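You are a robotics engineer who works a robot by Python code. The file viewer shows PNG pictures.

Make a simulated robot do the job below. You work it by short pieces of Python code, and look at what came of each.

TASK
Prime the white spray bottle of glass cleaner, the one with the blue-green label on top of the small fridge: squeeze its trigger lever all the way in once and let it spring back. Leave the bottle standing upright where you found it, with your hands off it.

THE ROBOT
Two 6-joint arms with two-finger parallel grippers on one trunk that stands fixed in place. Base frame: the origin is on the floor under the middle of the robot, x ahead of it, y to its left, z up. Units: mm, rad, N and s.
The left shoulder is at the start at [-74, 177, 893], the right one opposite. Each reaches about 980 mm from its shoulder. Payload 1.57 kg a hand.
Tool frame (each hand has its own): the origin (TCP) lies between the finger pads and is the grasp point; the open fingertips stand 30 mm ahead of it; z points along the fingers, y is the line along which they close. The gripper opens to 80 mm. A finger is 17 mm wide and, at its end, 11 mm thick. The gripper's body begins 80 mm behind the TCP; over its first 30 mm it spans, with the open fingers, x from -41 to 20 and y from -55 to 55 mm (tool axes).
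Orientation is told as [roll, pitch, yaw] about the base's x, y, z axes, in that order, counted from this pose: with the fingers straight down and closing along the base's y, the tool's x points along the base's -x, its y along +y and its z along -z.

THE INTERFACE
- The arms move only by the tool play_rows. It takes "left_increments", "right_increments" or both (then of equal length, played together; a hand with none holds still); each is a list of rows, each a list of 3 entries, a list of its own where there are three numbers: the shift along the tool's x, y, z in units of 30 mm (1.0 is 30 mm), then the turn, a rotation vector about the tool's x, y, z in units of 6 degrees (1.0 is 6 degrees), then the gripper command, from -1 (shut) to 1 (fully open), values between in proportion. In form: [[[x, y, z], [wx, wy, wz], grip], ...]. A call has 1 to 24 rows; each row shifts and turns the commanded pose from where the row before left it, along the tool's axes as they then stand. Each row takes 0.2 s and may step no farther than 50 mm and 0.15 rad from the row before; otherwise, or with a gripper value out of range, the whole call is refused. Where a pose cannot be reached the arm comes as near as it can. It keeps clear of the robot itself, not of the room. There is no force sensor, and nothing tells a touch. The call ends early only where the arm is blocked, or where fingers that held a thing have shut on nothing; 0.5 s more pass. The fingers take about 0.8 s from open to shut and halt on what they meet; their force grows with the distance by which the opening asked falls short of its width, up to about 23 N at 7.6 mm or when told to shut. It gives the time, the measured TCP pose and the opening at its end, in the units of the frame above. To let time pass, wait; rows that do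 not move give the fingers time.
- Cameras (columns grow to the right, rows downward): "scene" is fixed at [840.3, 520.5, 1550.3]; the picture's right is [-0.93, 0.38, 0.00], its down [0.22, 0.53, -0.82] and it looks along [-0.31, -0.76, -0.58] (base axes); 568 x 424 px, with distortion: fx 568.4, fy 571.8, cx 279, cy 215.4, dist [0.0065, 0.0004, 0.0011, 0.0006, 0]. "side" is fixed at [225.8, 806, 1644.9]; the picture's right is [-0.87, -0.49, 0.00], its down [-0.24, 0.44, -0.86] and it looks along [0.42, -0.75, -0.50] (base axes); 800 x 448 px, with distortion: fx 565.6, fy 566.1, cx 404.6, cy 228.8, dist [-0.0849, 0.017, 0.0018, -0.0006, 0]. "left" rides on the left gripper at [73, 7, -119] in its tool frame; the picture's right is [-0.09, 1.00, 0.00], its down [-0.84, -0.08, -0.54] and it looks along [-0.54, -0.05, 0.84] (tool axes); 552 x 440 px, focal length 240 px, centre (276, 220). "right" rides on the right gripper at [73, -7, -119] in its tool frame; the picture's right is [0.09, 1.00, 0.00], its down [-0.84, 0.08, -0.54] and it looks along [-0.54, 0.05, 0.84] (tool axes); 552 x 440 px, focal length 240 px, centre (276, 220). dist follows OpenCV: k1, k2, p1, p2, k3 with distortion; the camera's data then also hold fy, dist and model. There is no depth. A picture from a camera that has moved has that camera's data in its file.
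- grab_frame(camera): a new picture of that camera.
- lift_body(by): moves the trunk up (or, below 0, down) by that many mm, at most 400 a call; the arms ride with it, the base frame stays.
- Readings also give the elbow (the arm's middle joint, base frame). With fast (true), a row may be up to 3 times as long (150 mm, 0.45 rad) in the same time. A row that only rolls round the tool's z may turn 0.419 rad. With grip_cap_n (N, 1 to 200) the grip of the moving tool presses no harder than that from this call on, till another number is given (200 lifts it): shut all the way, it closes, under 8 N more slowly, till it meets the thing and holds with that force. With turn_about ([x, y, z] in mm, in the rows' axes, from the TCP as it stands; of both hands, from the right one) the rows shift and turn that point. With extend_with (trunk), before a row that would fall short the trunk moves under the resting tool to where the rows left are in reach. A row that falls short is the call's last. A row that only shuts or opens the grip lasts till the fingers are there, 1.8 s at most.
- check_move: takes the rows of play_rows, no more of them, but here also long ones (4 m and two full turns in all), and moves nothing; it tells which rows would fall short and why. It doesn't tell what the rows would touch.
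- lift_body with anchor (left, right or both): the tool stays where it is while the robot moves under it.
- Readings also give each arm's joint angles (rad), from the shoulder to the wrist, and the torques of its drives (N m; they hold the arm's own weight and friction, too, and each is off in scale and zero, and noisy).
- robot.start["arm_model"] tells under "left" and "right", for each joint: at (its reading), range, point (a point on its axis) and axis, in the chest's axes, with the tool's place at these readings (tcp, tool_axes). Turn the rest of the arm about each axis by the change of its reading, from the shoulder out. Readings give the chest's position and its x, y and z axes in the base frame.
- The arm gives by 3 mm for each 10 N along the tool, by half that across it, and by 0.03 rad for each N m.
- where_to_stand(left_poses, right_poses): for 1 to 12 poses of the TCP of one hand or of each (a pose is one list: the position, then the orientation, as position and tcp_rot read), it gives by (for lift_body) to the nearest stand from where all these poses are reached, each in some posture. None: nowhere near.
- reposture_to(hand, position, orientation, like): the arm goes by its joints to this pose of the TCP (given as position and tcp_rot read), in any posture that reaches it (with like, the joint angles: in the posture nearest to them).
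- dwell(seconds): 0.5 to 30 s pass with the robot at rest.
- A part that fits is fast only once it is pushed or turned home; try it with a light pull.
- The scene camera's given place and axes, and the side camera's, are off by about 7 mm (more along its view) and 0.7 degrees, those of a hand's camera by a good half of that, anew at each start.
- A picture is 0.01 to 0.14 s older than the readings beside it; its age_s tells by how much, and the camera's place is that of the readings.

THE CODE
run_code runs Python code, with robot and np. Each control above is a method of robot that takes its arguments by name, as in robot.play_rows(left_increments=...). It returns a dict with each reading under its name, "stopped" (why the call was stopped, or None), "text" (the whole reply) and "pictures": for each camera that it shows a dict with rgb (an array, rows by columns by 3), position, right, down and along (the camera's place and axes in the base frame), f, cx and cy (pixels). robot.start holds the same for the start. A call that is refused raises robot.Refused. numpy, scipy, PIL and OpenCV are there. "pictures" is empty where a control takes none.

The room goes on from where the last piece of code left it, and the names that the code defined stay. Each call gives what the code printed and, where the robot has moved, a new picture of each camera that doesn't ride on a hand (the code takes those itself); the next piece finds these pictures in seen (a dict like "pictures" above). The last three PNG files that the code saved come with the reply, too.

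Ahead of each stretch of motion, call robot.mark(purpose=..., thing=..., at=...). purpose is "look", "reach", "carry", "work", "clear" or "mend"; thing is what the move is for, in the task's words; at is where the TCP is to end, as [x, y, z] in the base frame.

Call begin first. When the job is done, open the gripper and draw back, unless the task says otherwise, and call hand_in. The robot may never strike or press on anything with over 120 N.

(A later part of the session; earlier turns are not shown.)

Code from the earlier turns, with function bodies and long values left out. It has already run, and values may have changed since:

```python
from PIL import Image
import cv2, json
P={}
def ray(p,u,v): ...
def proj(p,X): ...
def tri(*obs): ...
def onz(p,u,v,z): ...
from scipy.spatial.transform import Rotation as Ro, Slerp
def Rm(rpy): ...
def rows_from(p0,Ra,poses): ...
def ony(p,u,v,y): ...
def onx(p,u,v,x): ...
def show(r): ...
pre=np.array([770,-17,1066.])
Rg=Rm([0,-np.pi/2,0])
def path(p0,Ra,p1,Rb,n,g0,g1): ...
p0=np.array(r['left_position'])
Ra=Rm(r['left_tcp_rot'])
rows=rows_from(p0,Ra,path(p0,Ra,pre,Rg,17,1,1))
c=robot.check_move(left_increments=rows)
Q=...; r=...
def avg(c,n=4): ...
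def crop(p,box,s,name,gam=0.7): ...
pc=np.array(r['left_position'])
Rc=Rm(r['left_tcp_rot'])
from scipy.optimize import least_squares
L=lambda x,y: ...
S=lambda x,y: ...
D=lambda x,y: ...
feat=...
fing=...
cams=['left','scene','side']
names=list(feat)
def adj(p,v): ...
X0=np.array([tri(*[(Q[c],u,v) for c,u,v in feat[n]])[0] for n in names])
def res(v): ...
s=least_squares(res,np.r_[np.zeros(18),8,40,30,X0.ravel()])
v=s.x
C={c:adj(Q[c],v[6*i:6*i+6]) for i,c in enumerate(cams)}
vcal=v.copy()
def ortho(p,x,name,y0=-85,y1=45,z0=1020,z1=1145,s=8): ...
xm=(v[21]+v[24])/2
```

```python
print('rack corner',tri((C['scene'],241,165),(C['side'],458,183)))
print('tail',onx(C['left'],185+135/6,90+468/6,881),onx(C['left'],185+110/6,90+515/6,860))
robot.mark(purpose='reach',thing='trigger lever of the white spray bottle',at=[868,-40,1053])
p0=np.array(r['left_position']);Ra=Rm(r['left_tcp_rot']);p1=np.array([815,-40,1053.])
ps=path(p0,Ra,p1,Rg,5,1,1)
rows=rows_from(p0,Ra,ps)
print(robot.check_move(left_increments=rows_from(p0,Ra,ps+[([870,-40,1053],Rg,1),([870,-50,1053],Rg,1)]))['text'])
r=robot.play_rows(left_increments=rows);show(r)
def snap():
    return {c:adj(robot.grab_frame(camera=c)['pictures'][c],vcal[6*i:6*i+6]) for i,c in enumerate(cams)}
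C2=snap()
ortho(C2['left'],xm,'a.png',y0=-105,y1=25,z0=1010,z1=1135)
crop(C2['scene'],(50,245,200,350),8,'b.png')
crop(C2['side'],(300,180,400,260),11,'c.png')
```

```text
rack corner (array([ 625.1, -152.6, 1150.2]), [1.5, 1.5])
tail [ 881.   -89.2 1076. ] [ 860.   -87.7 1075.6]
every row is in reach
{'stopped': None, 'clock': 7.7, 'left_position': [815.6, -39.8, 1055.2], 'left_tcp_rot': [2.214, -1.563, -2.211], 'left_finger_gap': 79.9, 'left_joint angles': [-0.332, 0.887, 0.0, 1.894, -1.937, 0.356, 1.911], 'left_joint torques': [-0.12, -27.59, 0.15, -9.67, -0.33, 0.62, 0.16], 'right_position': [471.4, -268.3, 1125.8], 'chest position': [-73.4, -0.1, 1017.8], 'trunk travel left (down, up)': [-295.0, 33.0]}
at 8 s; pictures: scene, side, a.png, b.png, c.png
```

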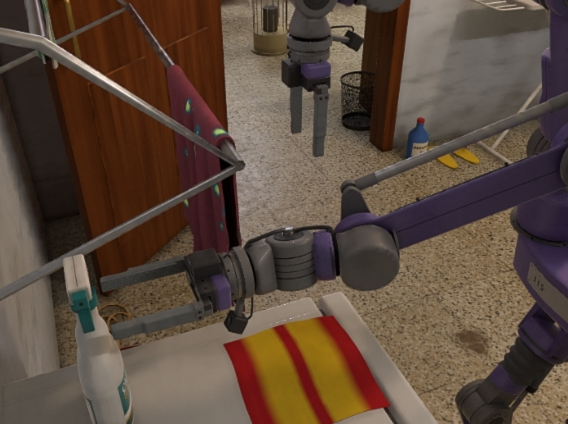

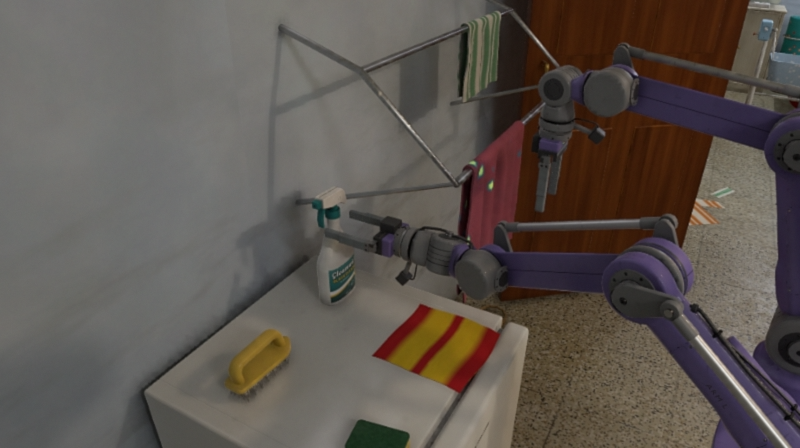

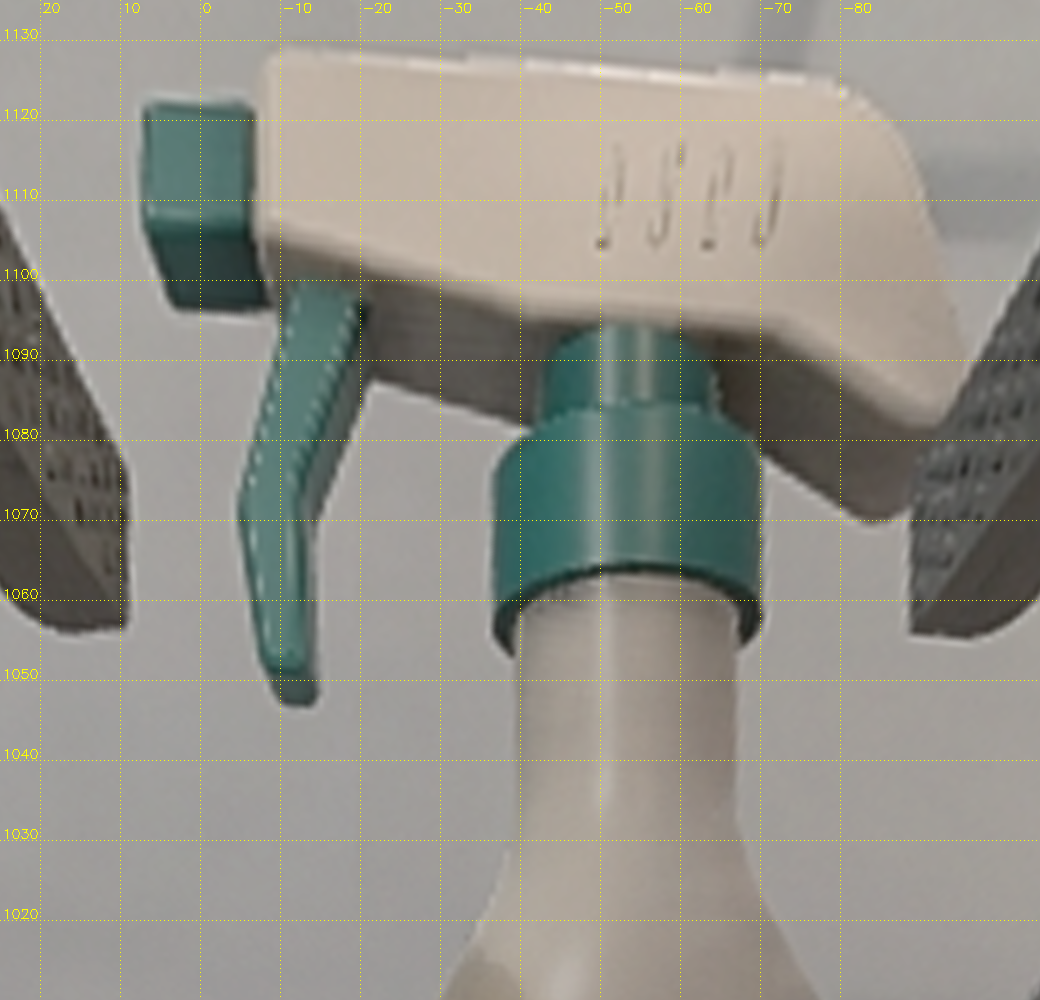

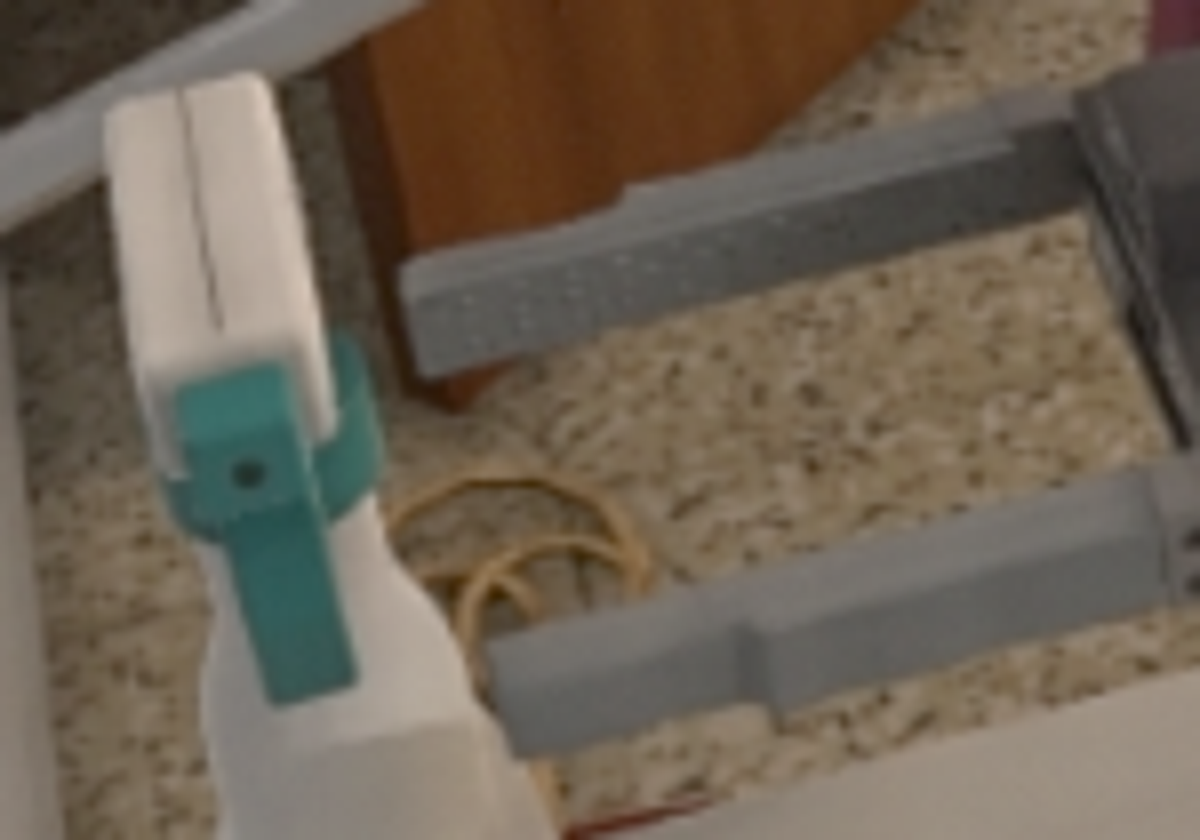

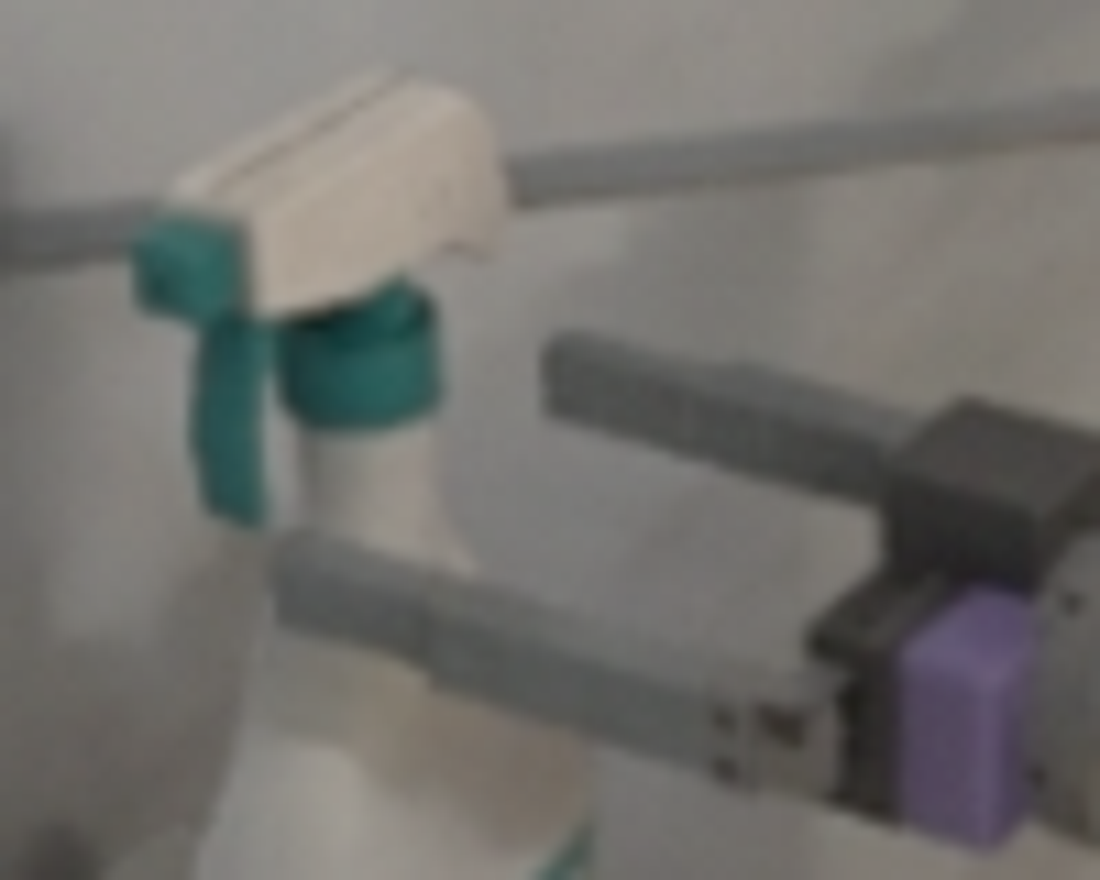

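```python
robot.mark(purpose='reach',thing='trigger lever of the white spray bottle',at=[868,-38.5,1054])
p0=np.array(r['left_position']);p1=np.array([868,-38.5,1054.])
r=robot.play_rows(left_increments=rows_from(p0,Rg,path(p0,Rg,p1,Rg,5,1,1)));show(r)
print(Rm(r['left_tcp_rot']).round(4))
C3=snap()
ortho(C3['left'],xm,'a.png',y0=-105,y1=25,z0=1010,z1=1135)
crop(C3['scene'],(50,245,200,350),8,'b.png')
crop(C3['side'],(300,180,400,260),11,'c.png')
```

```text
{'stopped': None, 'clock': 9.1, 'left_position': [869.0, -38.8, 1053.3], 'left_tcp_rot': [2.138, -1.565, -2.132], 'left_finger_gap': 79.9, 'left_joint angles': [-0.307, 1.077, 0.0, 1.703, -1.96, 0.333, 1.936], 'left_joint torques': [-0.77, -29.4, -0.08, -10.04, -0.27, 0.73, 0.2], 'right_position': [471.5, -268.3, 1125.8], 'chest position': [-73.4, -0.1, 1017.8], 'trunk travel left (down, up)': [-295.0, 33.0]}
[[ 0.0031 -0.006   1.    ]
 [ 0.0049  1.      0.006 ]
 [-1.      0.0049  0.0031]]
at 9 s; pictures: scene, side, a.png, b.png, c.png
```

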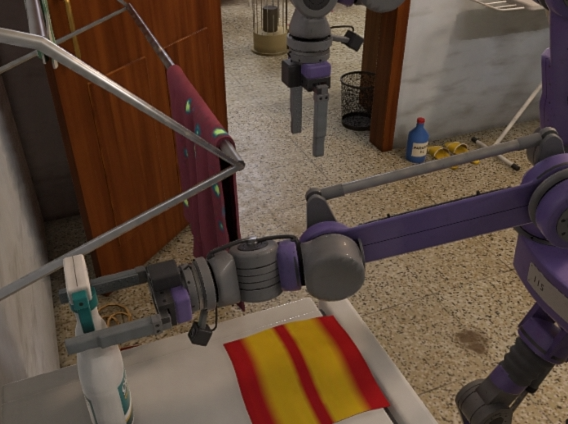

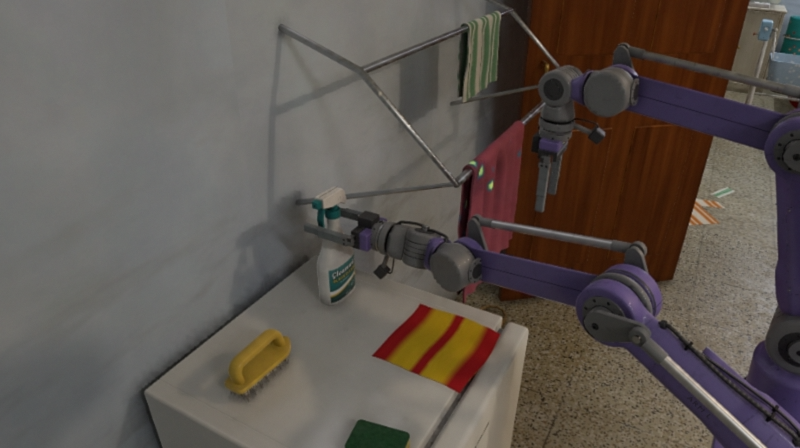

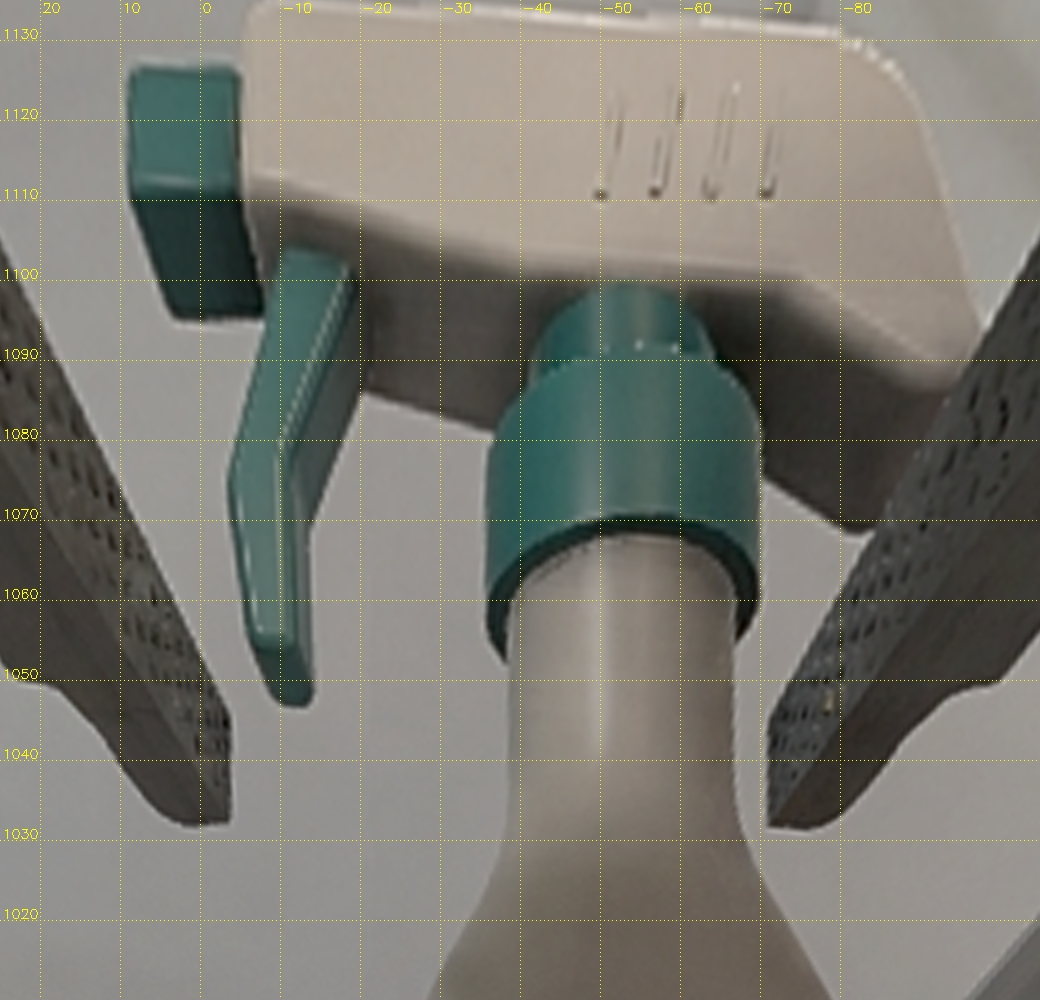

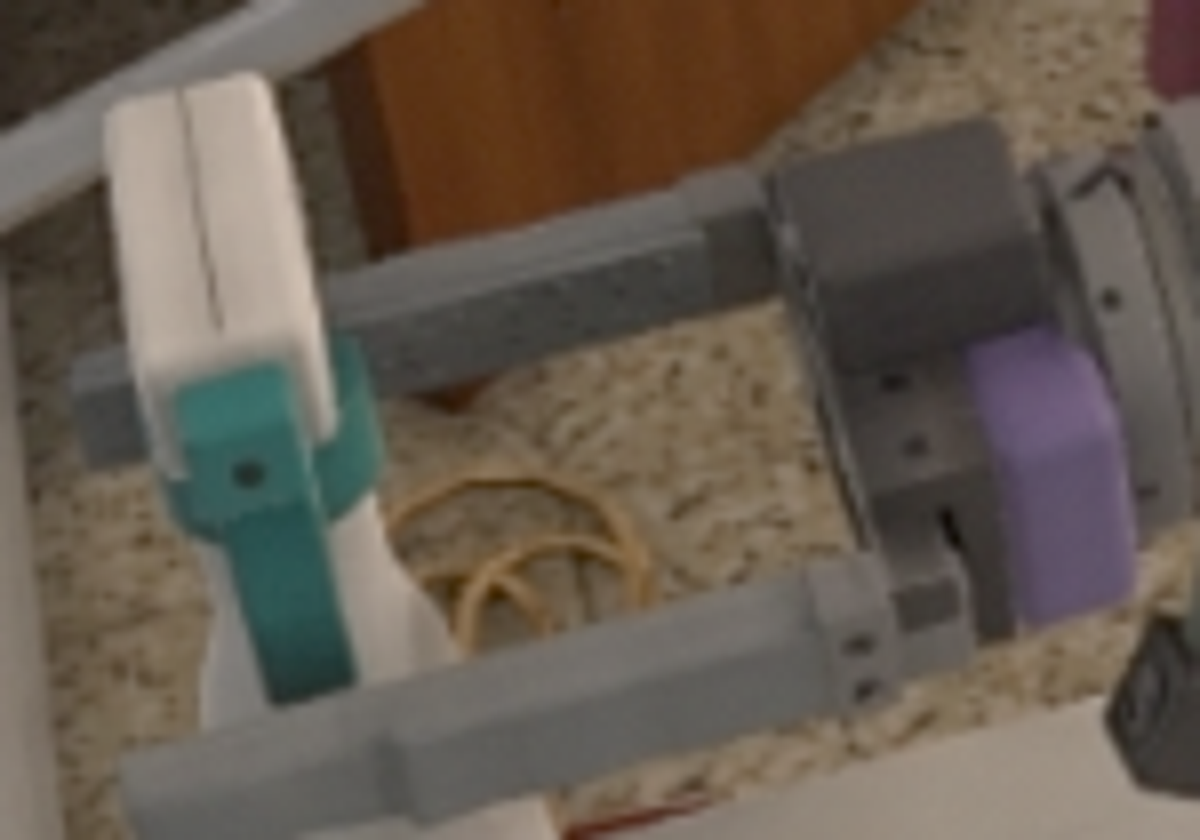

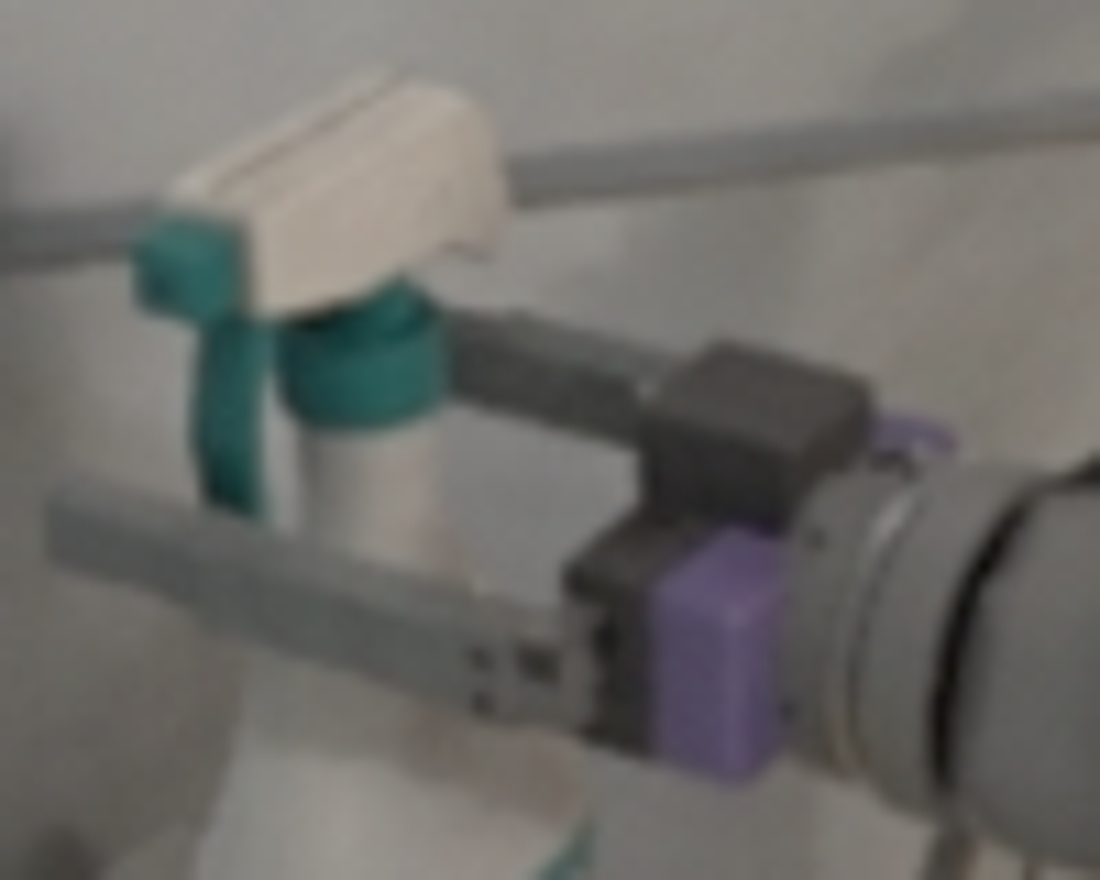

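```python
robot.mark(purpose='work',thing='trigger lever of the white spray bottle',at=[869,-45,1055.3])
p0=np.array(r['left_position'])
G=lambda g:g/40-1
seq=[(72,-38.3,1054.5),(65,-38,1055.3),(61,-38.5,1055.3),(57,-40,1055.3),(53,-41.7,1055.3),(49,-43.3,1055.3),(45,-44.8,1055.3)]
r=robot.play_rows(left_increments=rows_from(p0,Rg,[([p0[0],y,z],Rg,G(g)) for g,y,z in seq]));show(r)
C4=snap()
ortho(C4['left'],xm,'a.png',y0=-105,y1=25,z0=1010,z1=1135)
crop(C4['scene'],(50,245,200,350),8,'b.png')
crop(C4['side'],(285,175,385,315),7,'c.png')
```

```text
{'stopped': None, 'clock': 11.9, 'left_position': [868.3, -45.9, 1054.0], 'left_tcp_rot': [2.803, -1.567, -2.804], 'left_finger_gap': 50.1, 'left_joint angles': [-0.314, 1.08, 0.0, 1.693, -1.955, 0.339, 1.934], 'left_joint torques': [-0.57, -32.81, -0.27, -12.29, -0.74, 1.45, 0.16], 'right_position': [471.8, -268.2, 1126.0], 'chest position': [-72.8, -0.1, 1017.7], 'trunk travel left (down, up)': [-295.0, 33.0]}
at 12 s; pictures: scene, side, a.png, b.png, c.png
```

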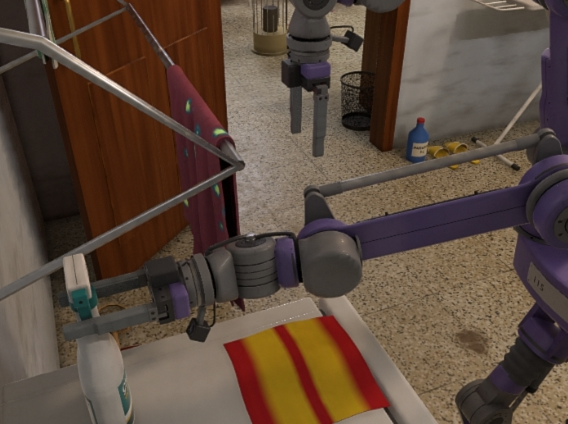

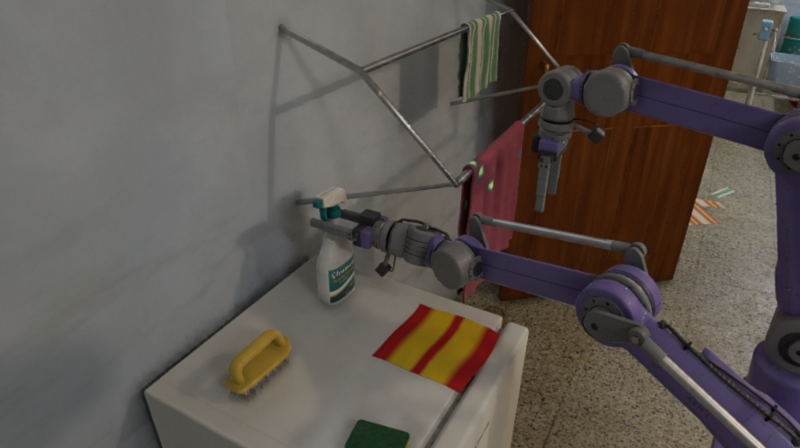

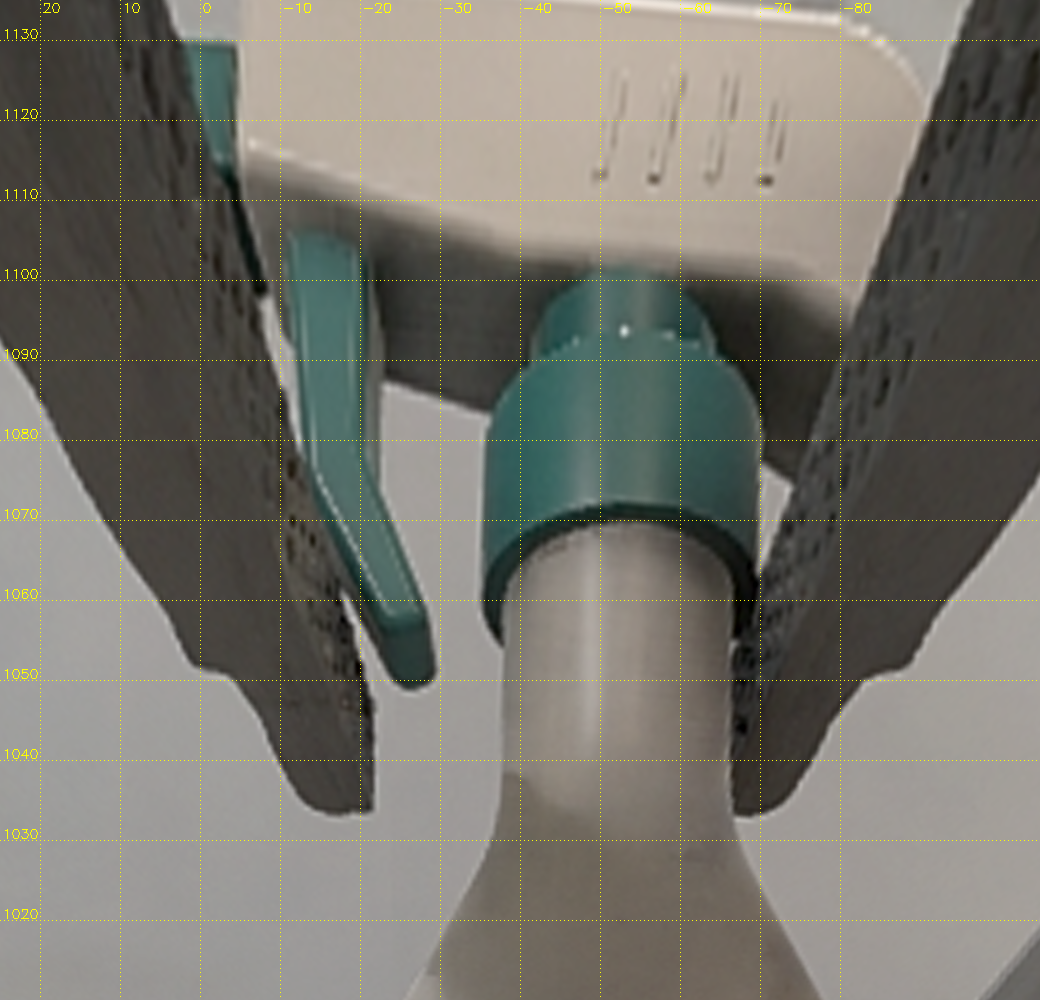

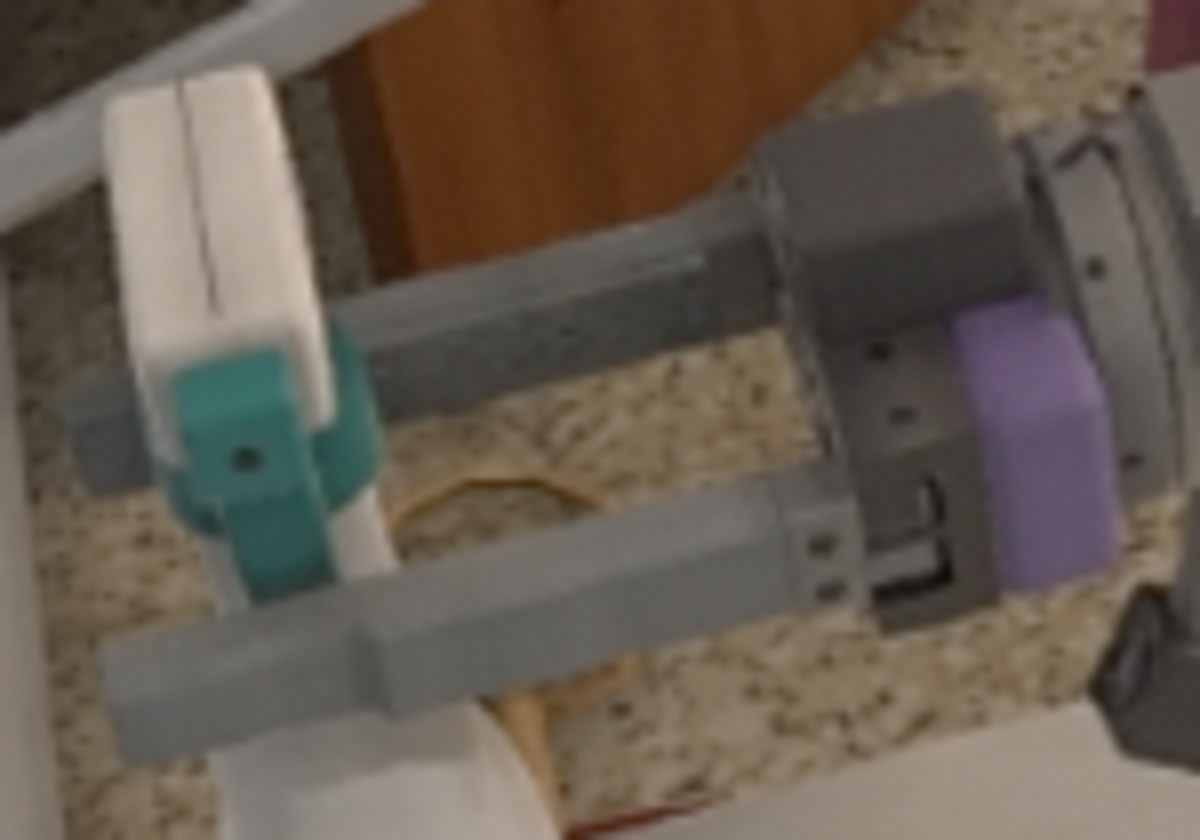

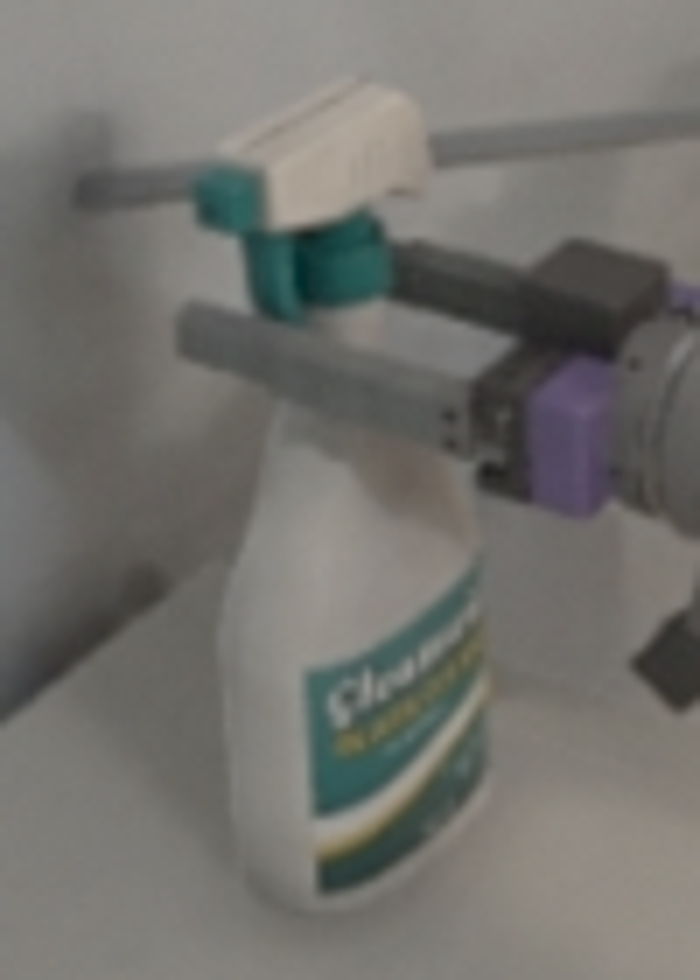

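```python
robot.mark(purpose='work',thing='trigger lever of the white spray bottle',at=[868.3,-46,1053])
r=robot.play_rows(left_increments=[[[0.6/30,0,0],[0,0,0],G(41)],[[0.6/30,0,0],[0,0,0],G(36)],[[0,0,0],[0,0,0],-1]]);show(r)
C5=snap()
ortho(C5['left'],xm,'a.png',y0=-105,y1=25,z0=1010,z1=1135)
crop(C5['scene'],(50,245,200,350),8,'b.png')
crop(C5['side'],(285,175,385,315),7,'c.png')
```

```text
{'stopped': None, 'clock': 12.8, 'left_position': [869.0, -45.0, 1054.2], 'left_tcp_rot': [3.005, -1.567, -3.005], 'left_finger_gap': 49.4, 'left_joint angles': [-0.314, 1.079, 0.0, 1.696, -1.953, 0.339, 1.934], 'left_joint torques': [-1.02, -30.96, -0.31, -11.76, -0.6, 1.02, 0.16], 'right_position': [471.7, -268.2, 1126.1], 'chest position': [-72.9, -0.1, 1017.8], 'trunk travel left (down, up)': [-295.0, 33.0]}
at 13 s; pictures: scene, side, a.png, b.png, c.png
```

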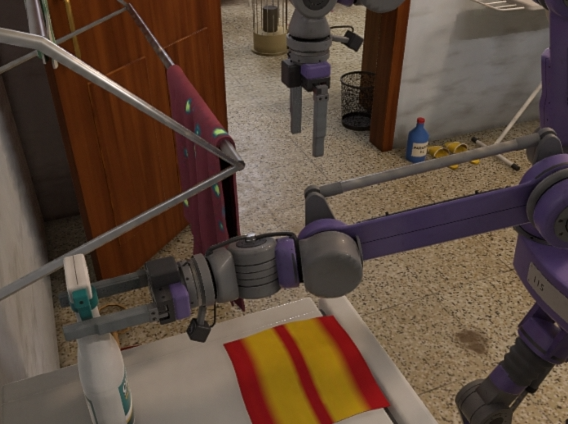

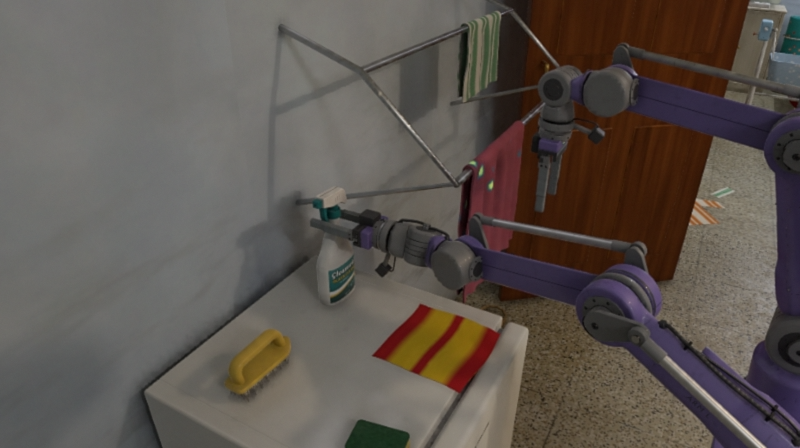

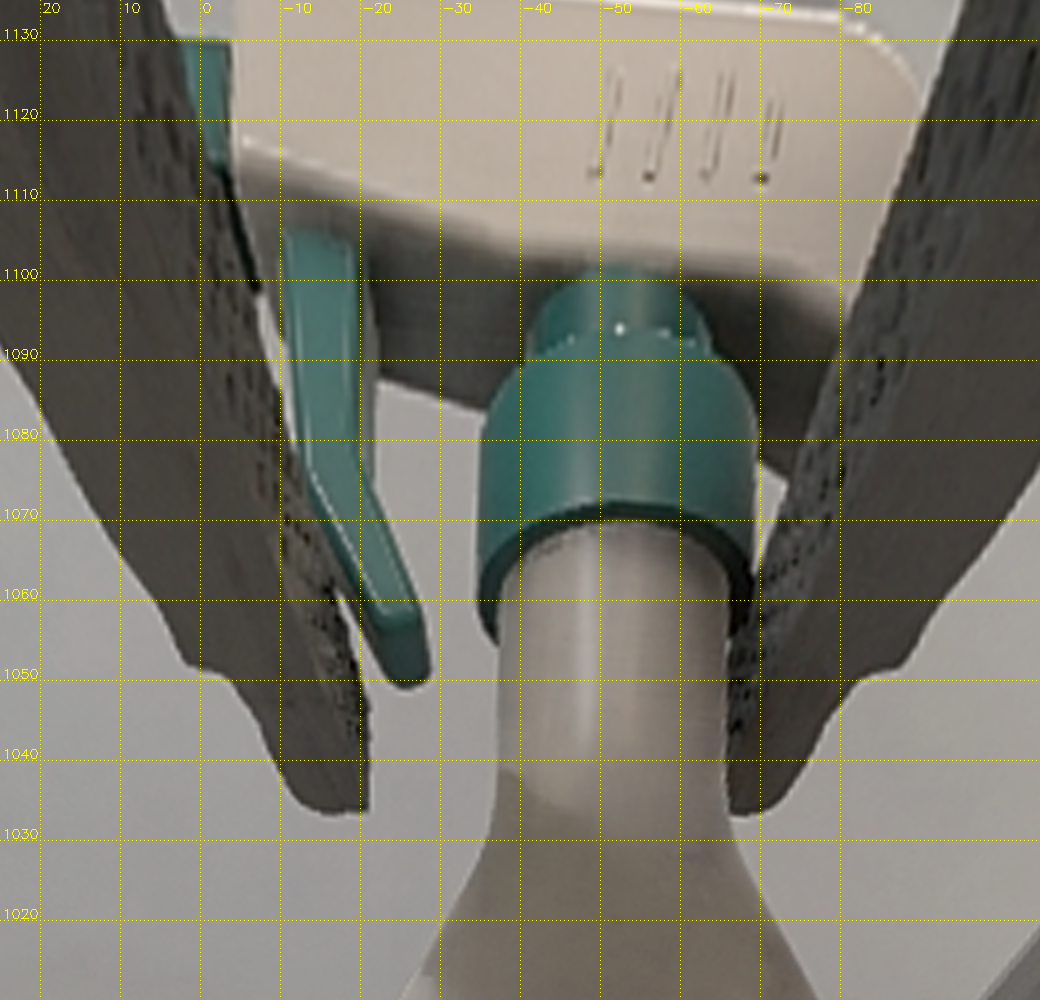

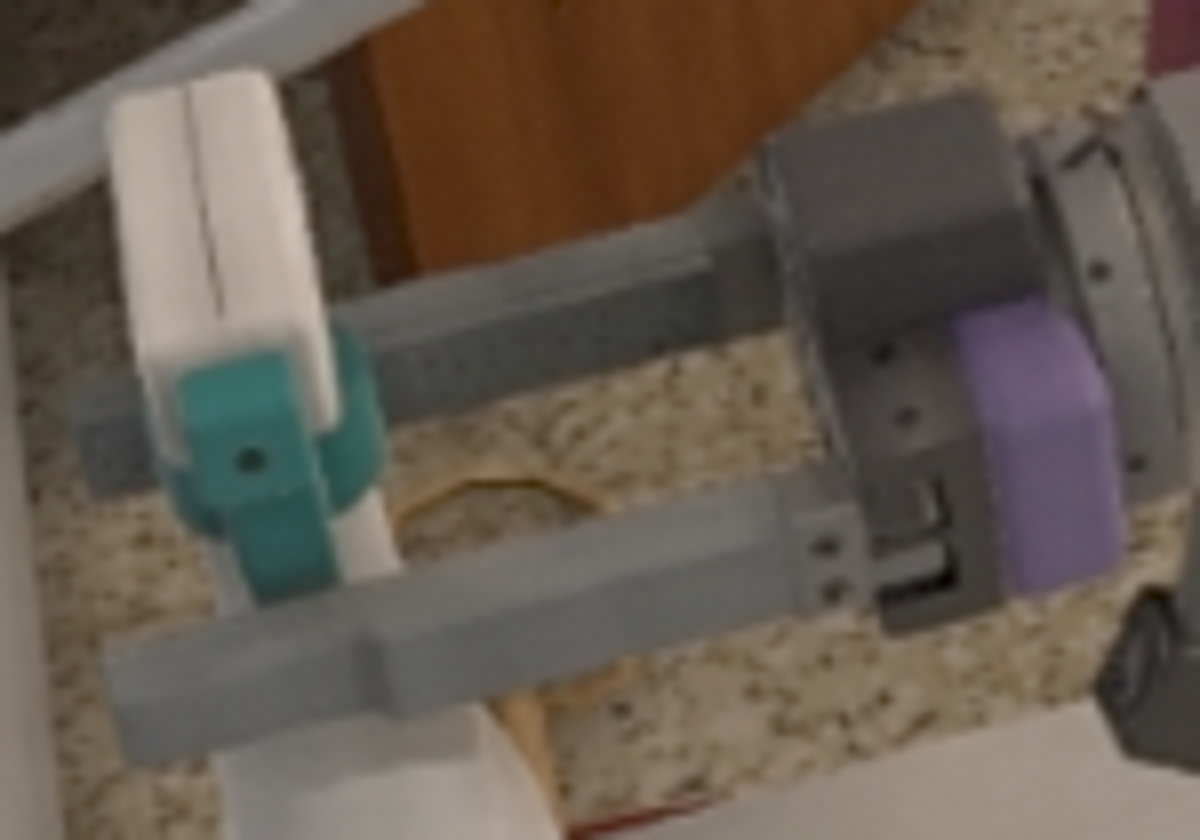

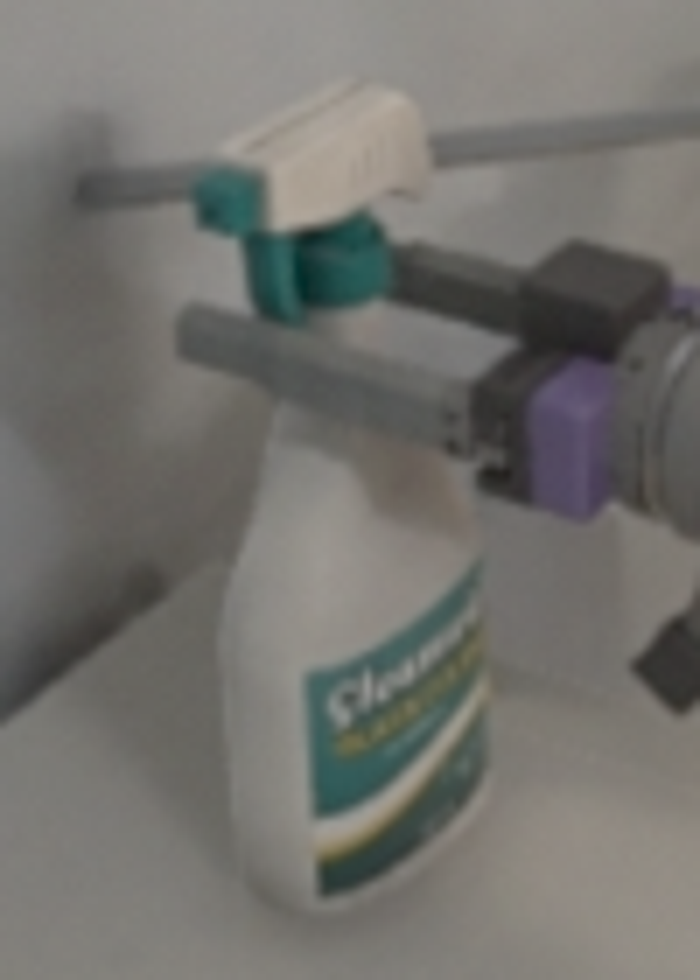

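```python
ims=[]
for Cx in [C3,C4,C5]:
    ortho(Cx['left'],xm,'t.png',y0=-105,y1=25,z0=1010,z1=1135);ims.append(cv2.GaussianBlur(np.array(Image.open('t.png'))[...,0].astype(np.float32),(0,0),2))
import os;os.remove('t.png')
def shift(a,b,box,m=20):
    x0,y0,x1,y1=box;t=a[y0:y1,x0:x1];s=cv2.matchTemplate(b[y0-m:y1+m,x0-m:x1+m],t,cv2.TM_CCOEFF_NORMED);_,mx,_,l=cv2.minMaxLoc(s);return (np.array(l)-m)/8,round(mx,3)
print('lever tip',shift(ims[1],ims[2],(378,570,450,700)))
print('collar',shift(ims[1],ims[2],(470,440,700,660)))
print('head',shift(ims[1],ims[2],(400,150,720,360)))
print(robot.grab_frame(camera='left').get('left_finger_gap'))
```

```text
lever tip (array([-0.625, -0.125]), 0.999)
collar (array([-0.625, -0.125]), 0.998)
head (array([-0.5 , -0.25]), 0.999)
None
at 13 s; pictures: none, as the robot has not moved
```

```python
robot.mark(purpose='clear',thing='trigger lever of the white spray bottle',at=[869,-38.2,1053.4])
p0=np.array([869,-45,1054.2])
seq=[(47,-44.8,1053.8),(51,-43.3,1053.4),(55,-41.5,1053.4),(59,-39.7,1053.4),(63,-38.4,1053.4),(70,-38.2,1053.4),(80,-38.2,1053.4)]
r=robot.play_rows(left_increments=rows_from(p0,Rg,[([p0[0],y,z],Rg,G(g)) for g,y,z in seq]));show(r)
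C6=snap()
ortho(C6['left'],xm,'a.png',y0=-105,y1=25,z0=1010,z1=1135)
crop(C6['scene'],(50,245,200,350),8,'b.png')
crop(C6['side'],(285,175,385,315),7,'c.png')
```

```text
{'stopped': None, 'clock': 15.5, 'left_position': [869.2, -38.2, 1053.0], 'left_tcp_rot': [-3.045, -1.569, 3.047], 'left_finger_gap': 80.1, 'left_joint angles': [-0.305, 1.077, 0.0, 1.702, -1.957, 0.332, 1.937], 'left_joint torques': [-0.64, -29.91, 0.12, -10.04, -0.31, 0.81, 0.2], 'right_position': [471.3, -268.2, 1126.2], 'chest position': [-73.3, -0.1, 1017.8], 'trunk travel left (down, up)': [-295.0, 33.0]}
at 16 s; pictures: scene, side, a.png, b.png, c.png
```

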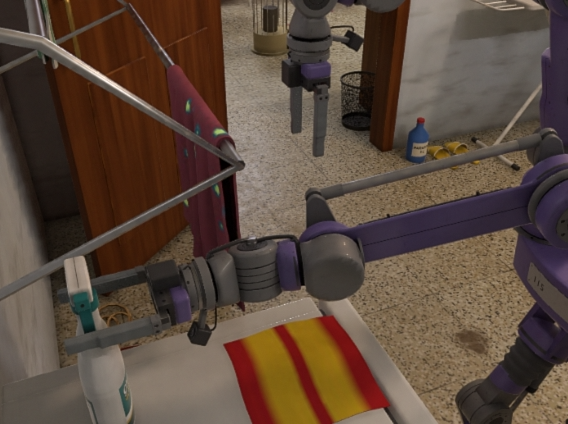

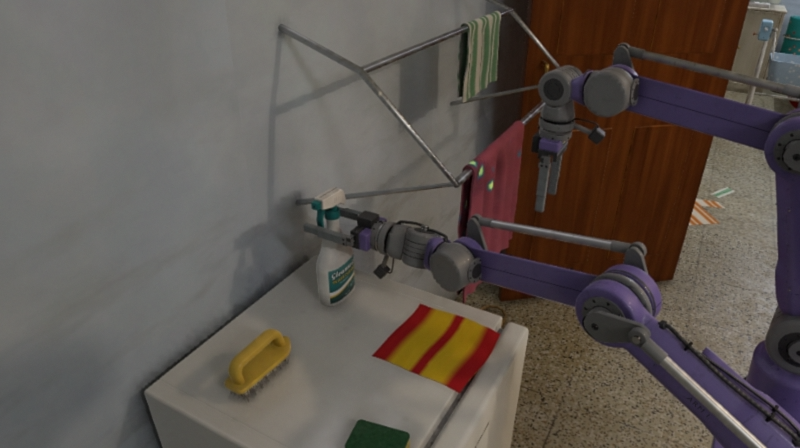

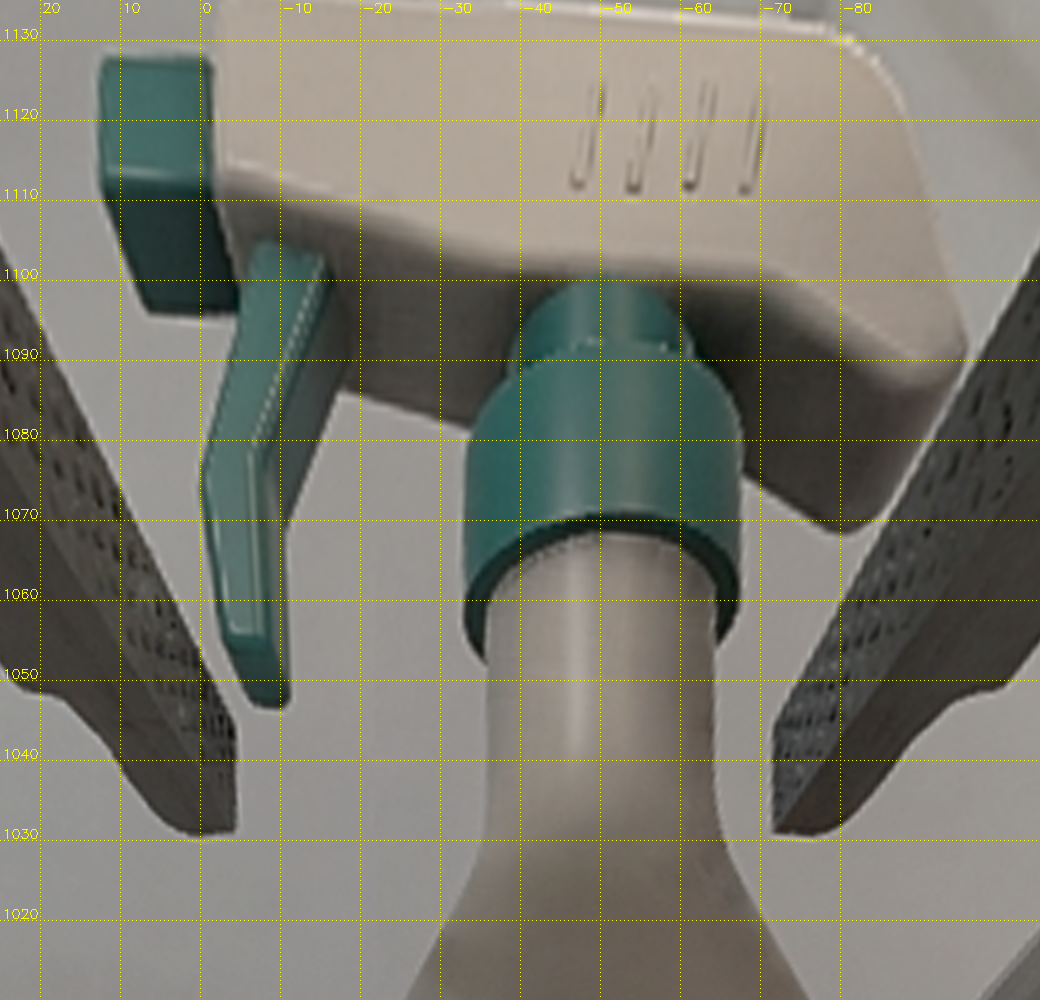

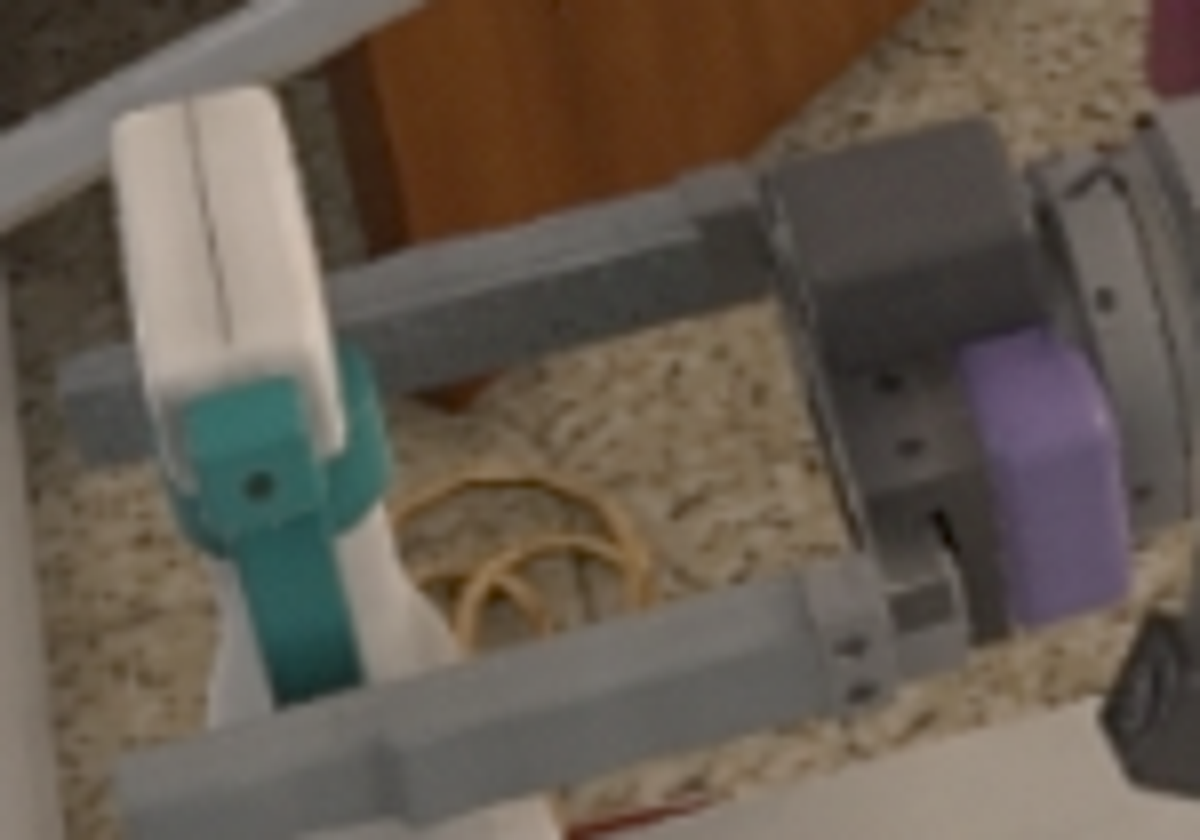

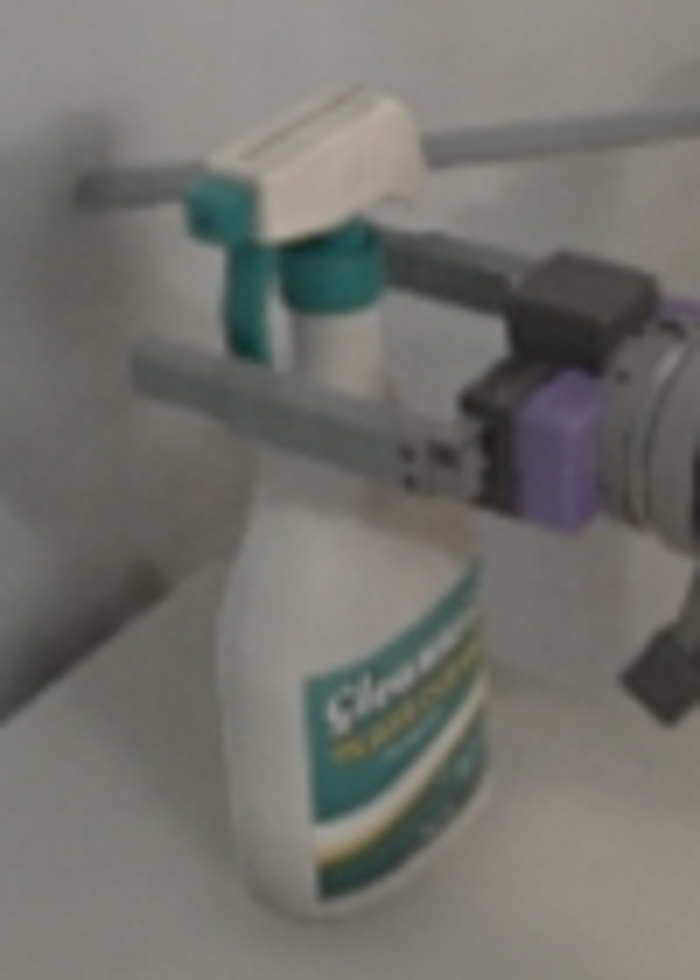

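```python
p0=np.array(r['left_position']);p1=np.array([720,-28,1056.])
robot.mark(purpose='clear',thing='white spray bottle',at=p1.tolist())
r=robot.play_rows(left_increments=rows_from(p0,Rg,path(p0,Rg,p1,Rg,8,1,1)));show(r)
C7=snap()
ortho(C7['left'],xm,'a.png',y0=-105,y1=25,z0=1010,z1=1135)
a=np.hstack([P['side']['rgb'][175:315,285:385],C7['side']['rgb'][175:315,285:385]]);Image.fromarray(a).resize((1200,840),Image.BICUBIC).save('b.png')
```

```text
{'stopped': None, 'clock': 17.5, 'left_position': [719.0, -27.0, 1052.8], 'left_tcp_rot': [-3.097, -1.57, 3.099], 'left_finger_gap': 80.1, 'left_joint angles': [-0.365, 0.641, 0.0, 2.138, -1.902, 0.386, 1.88], 'left_joint torques': [-0.75, -23.26, 0.15, -8.18, -0.12, 0.79, 0.13], 'right_position': [471.2, -268.1, 1126.9], 'chest position': [-73.4, -0.1, 1017.8], 'trunk travel left (down, up)': [-295.0, 33.0]}
at 17 s; pictures: scene, side, a.png, b.png
```

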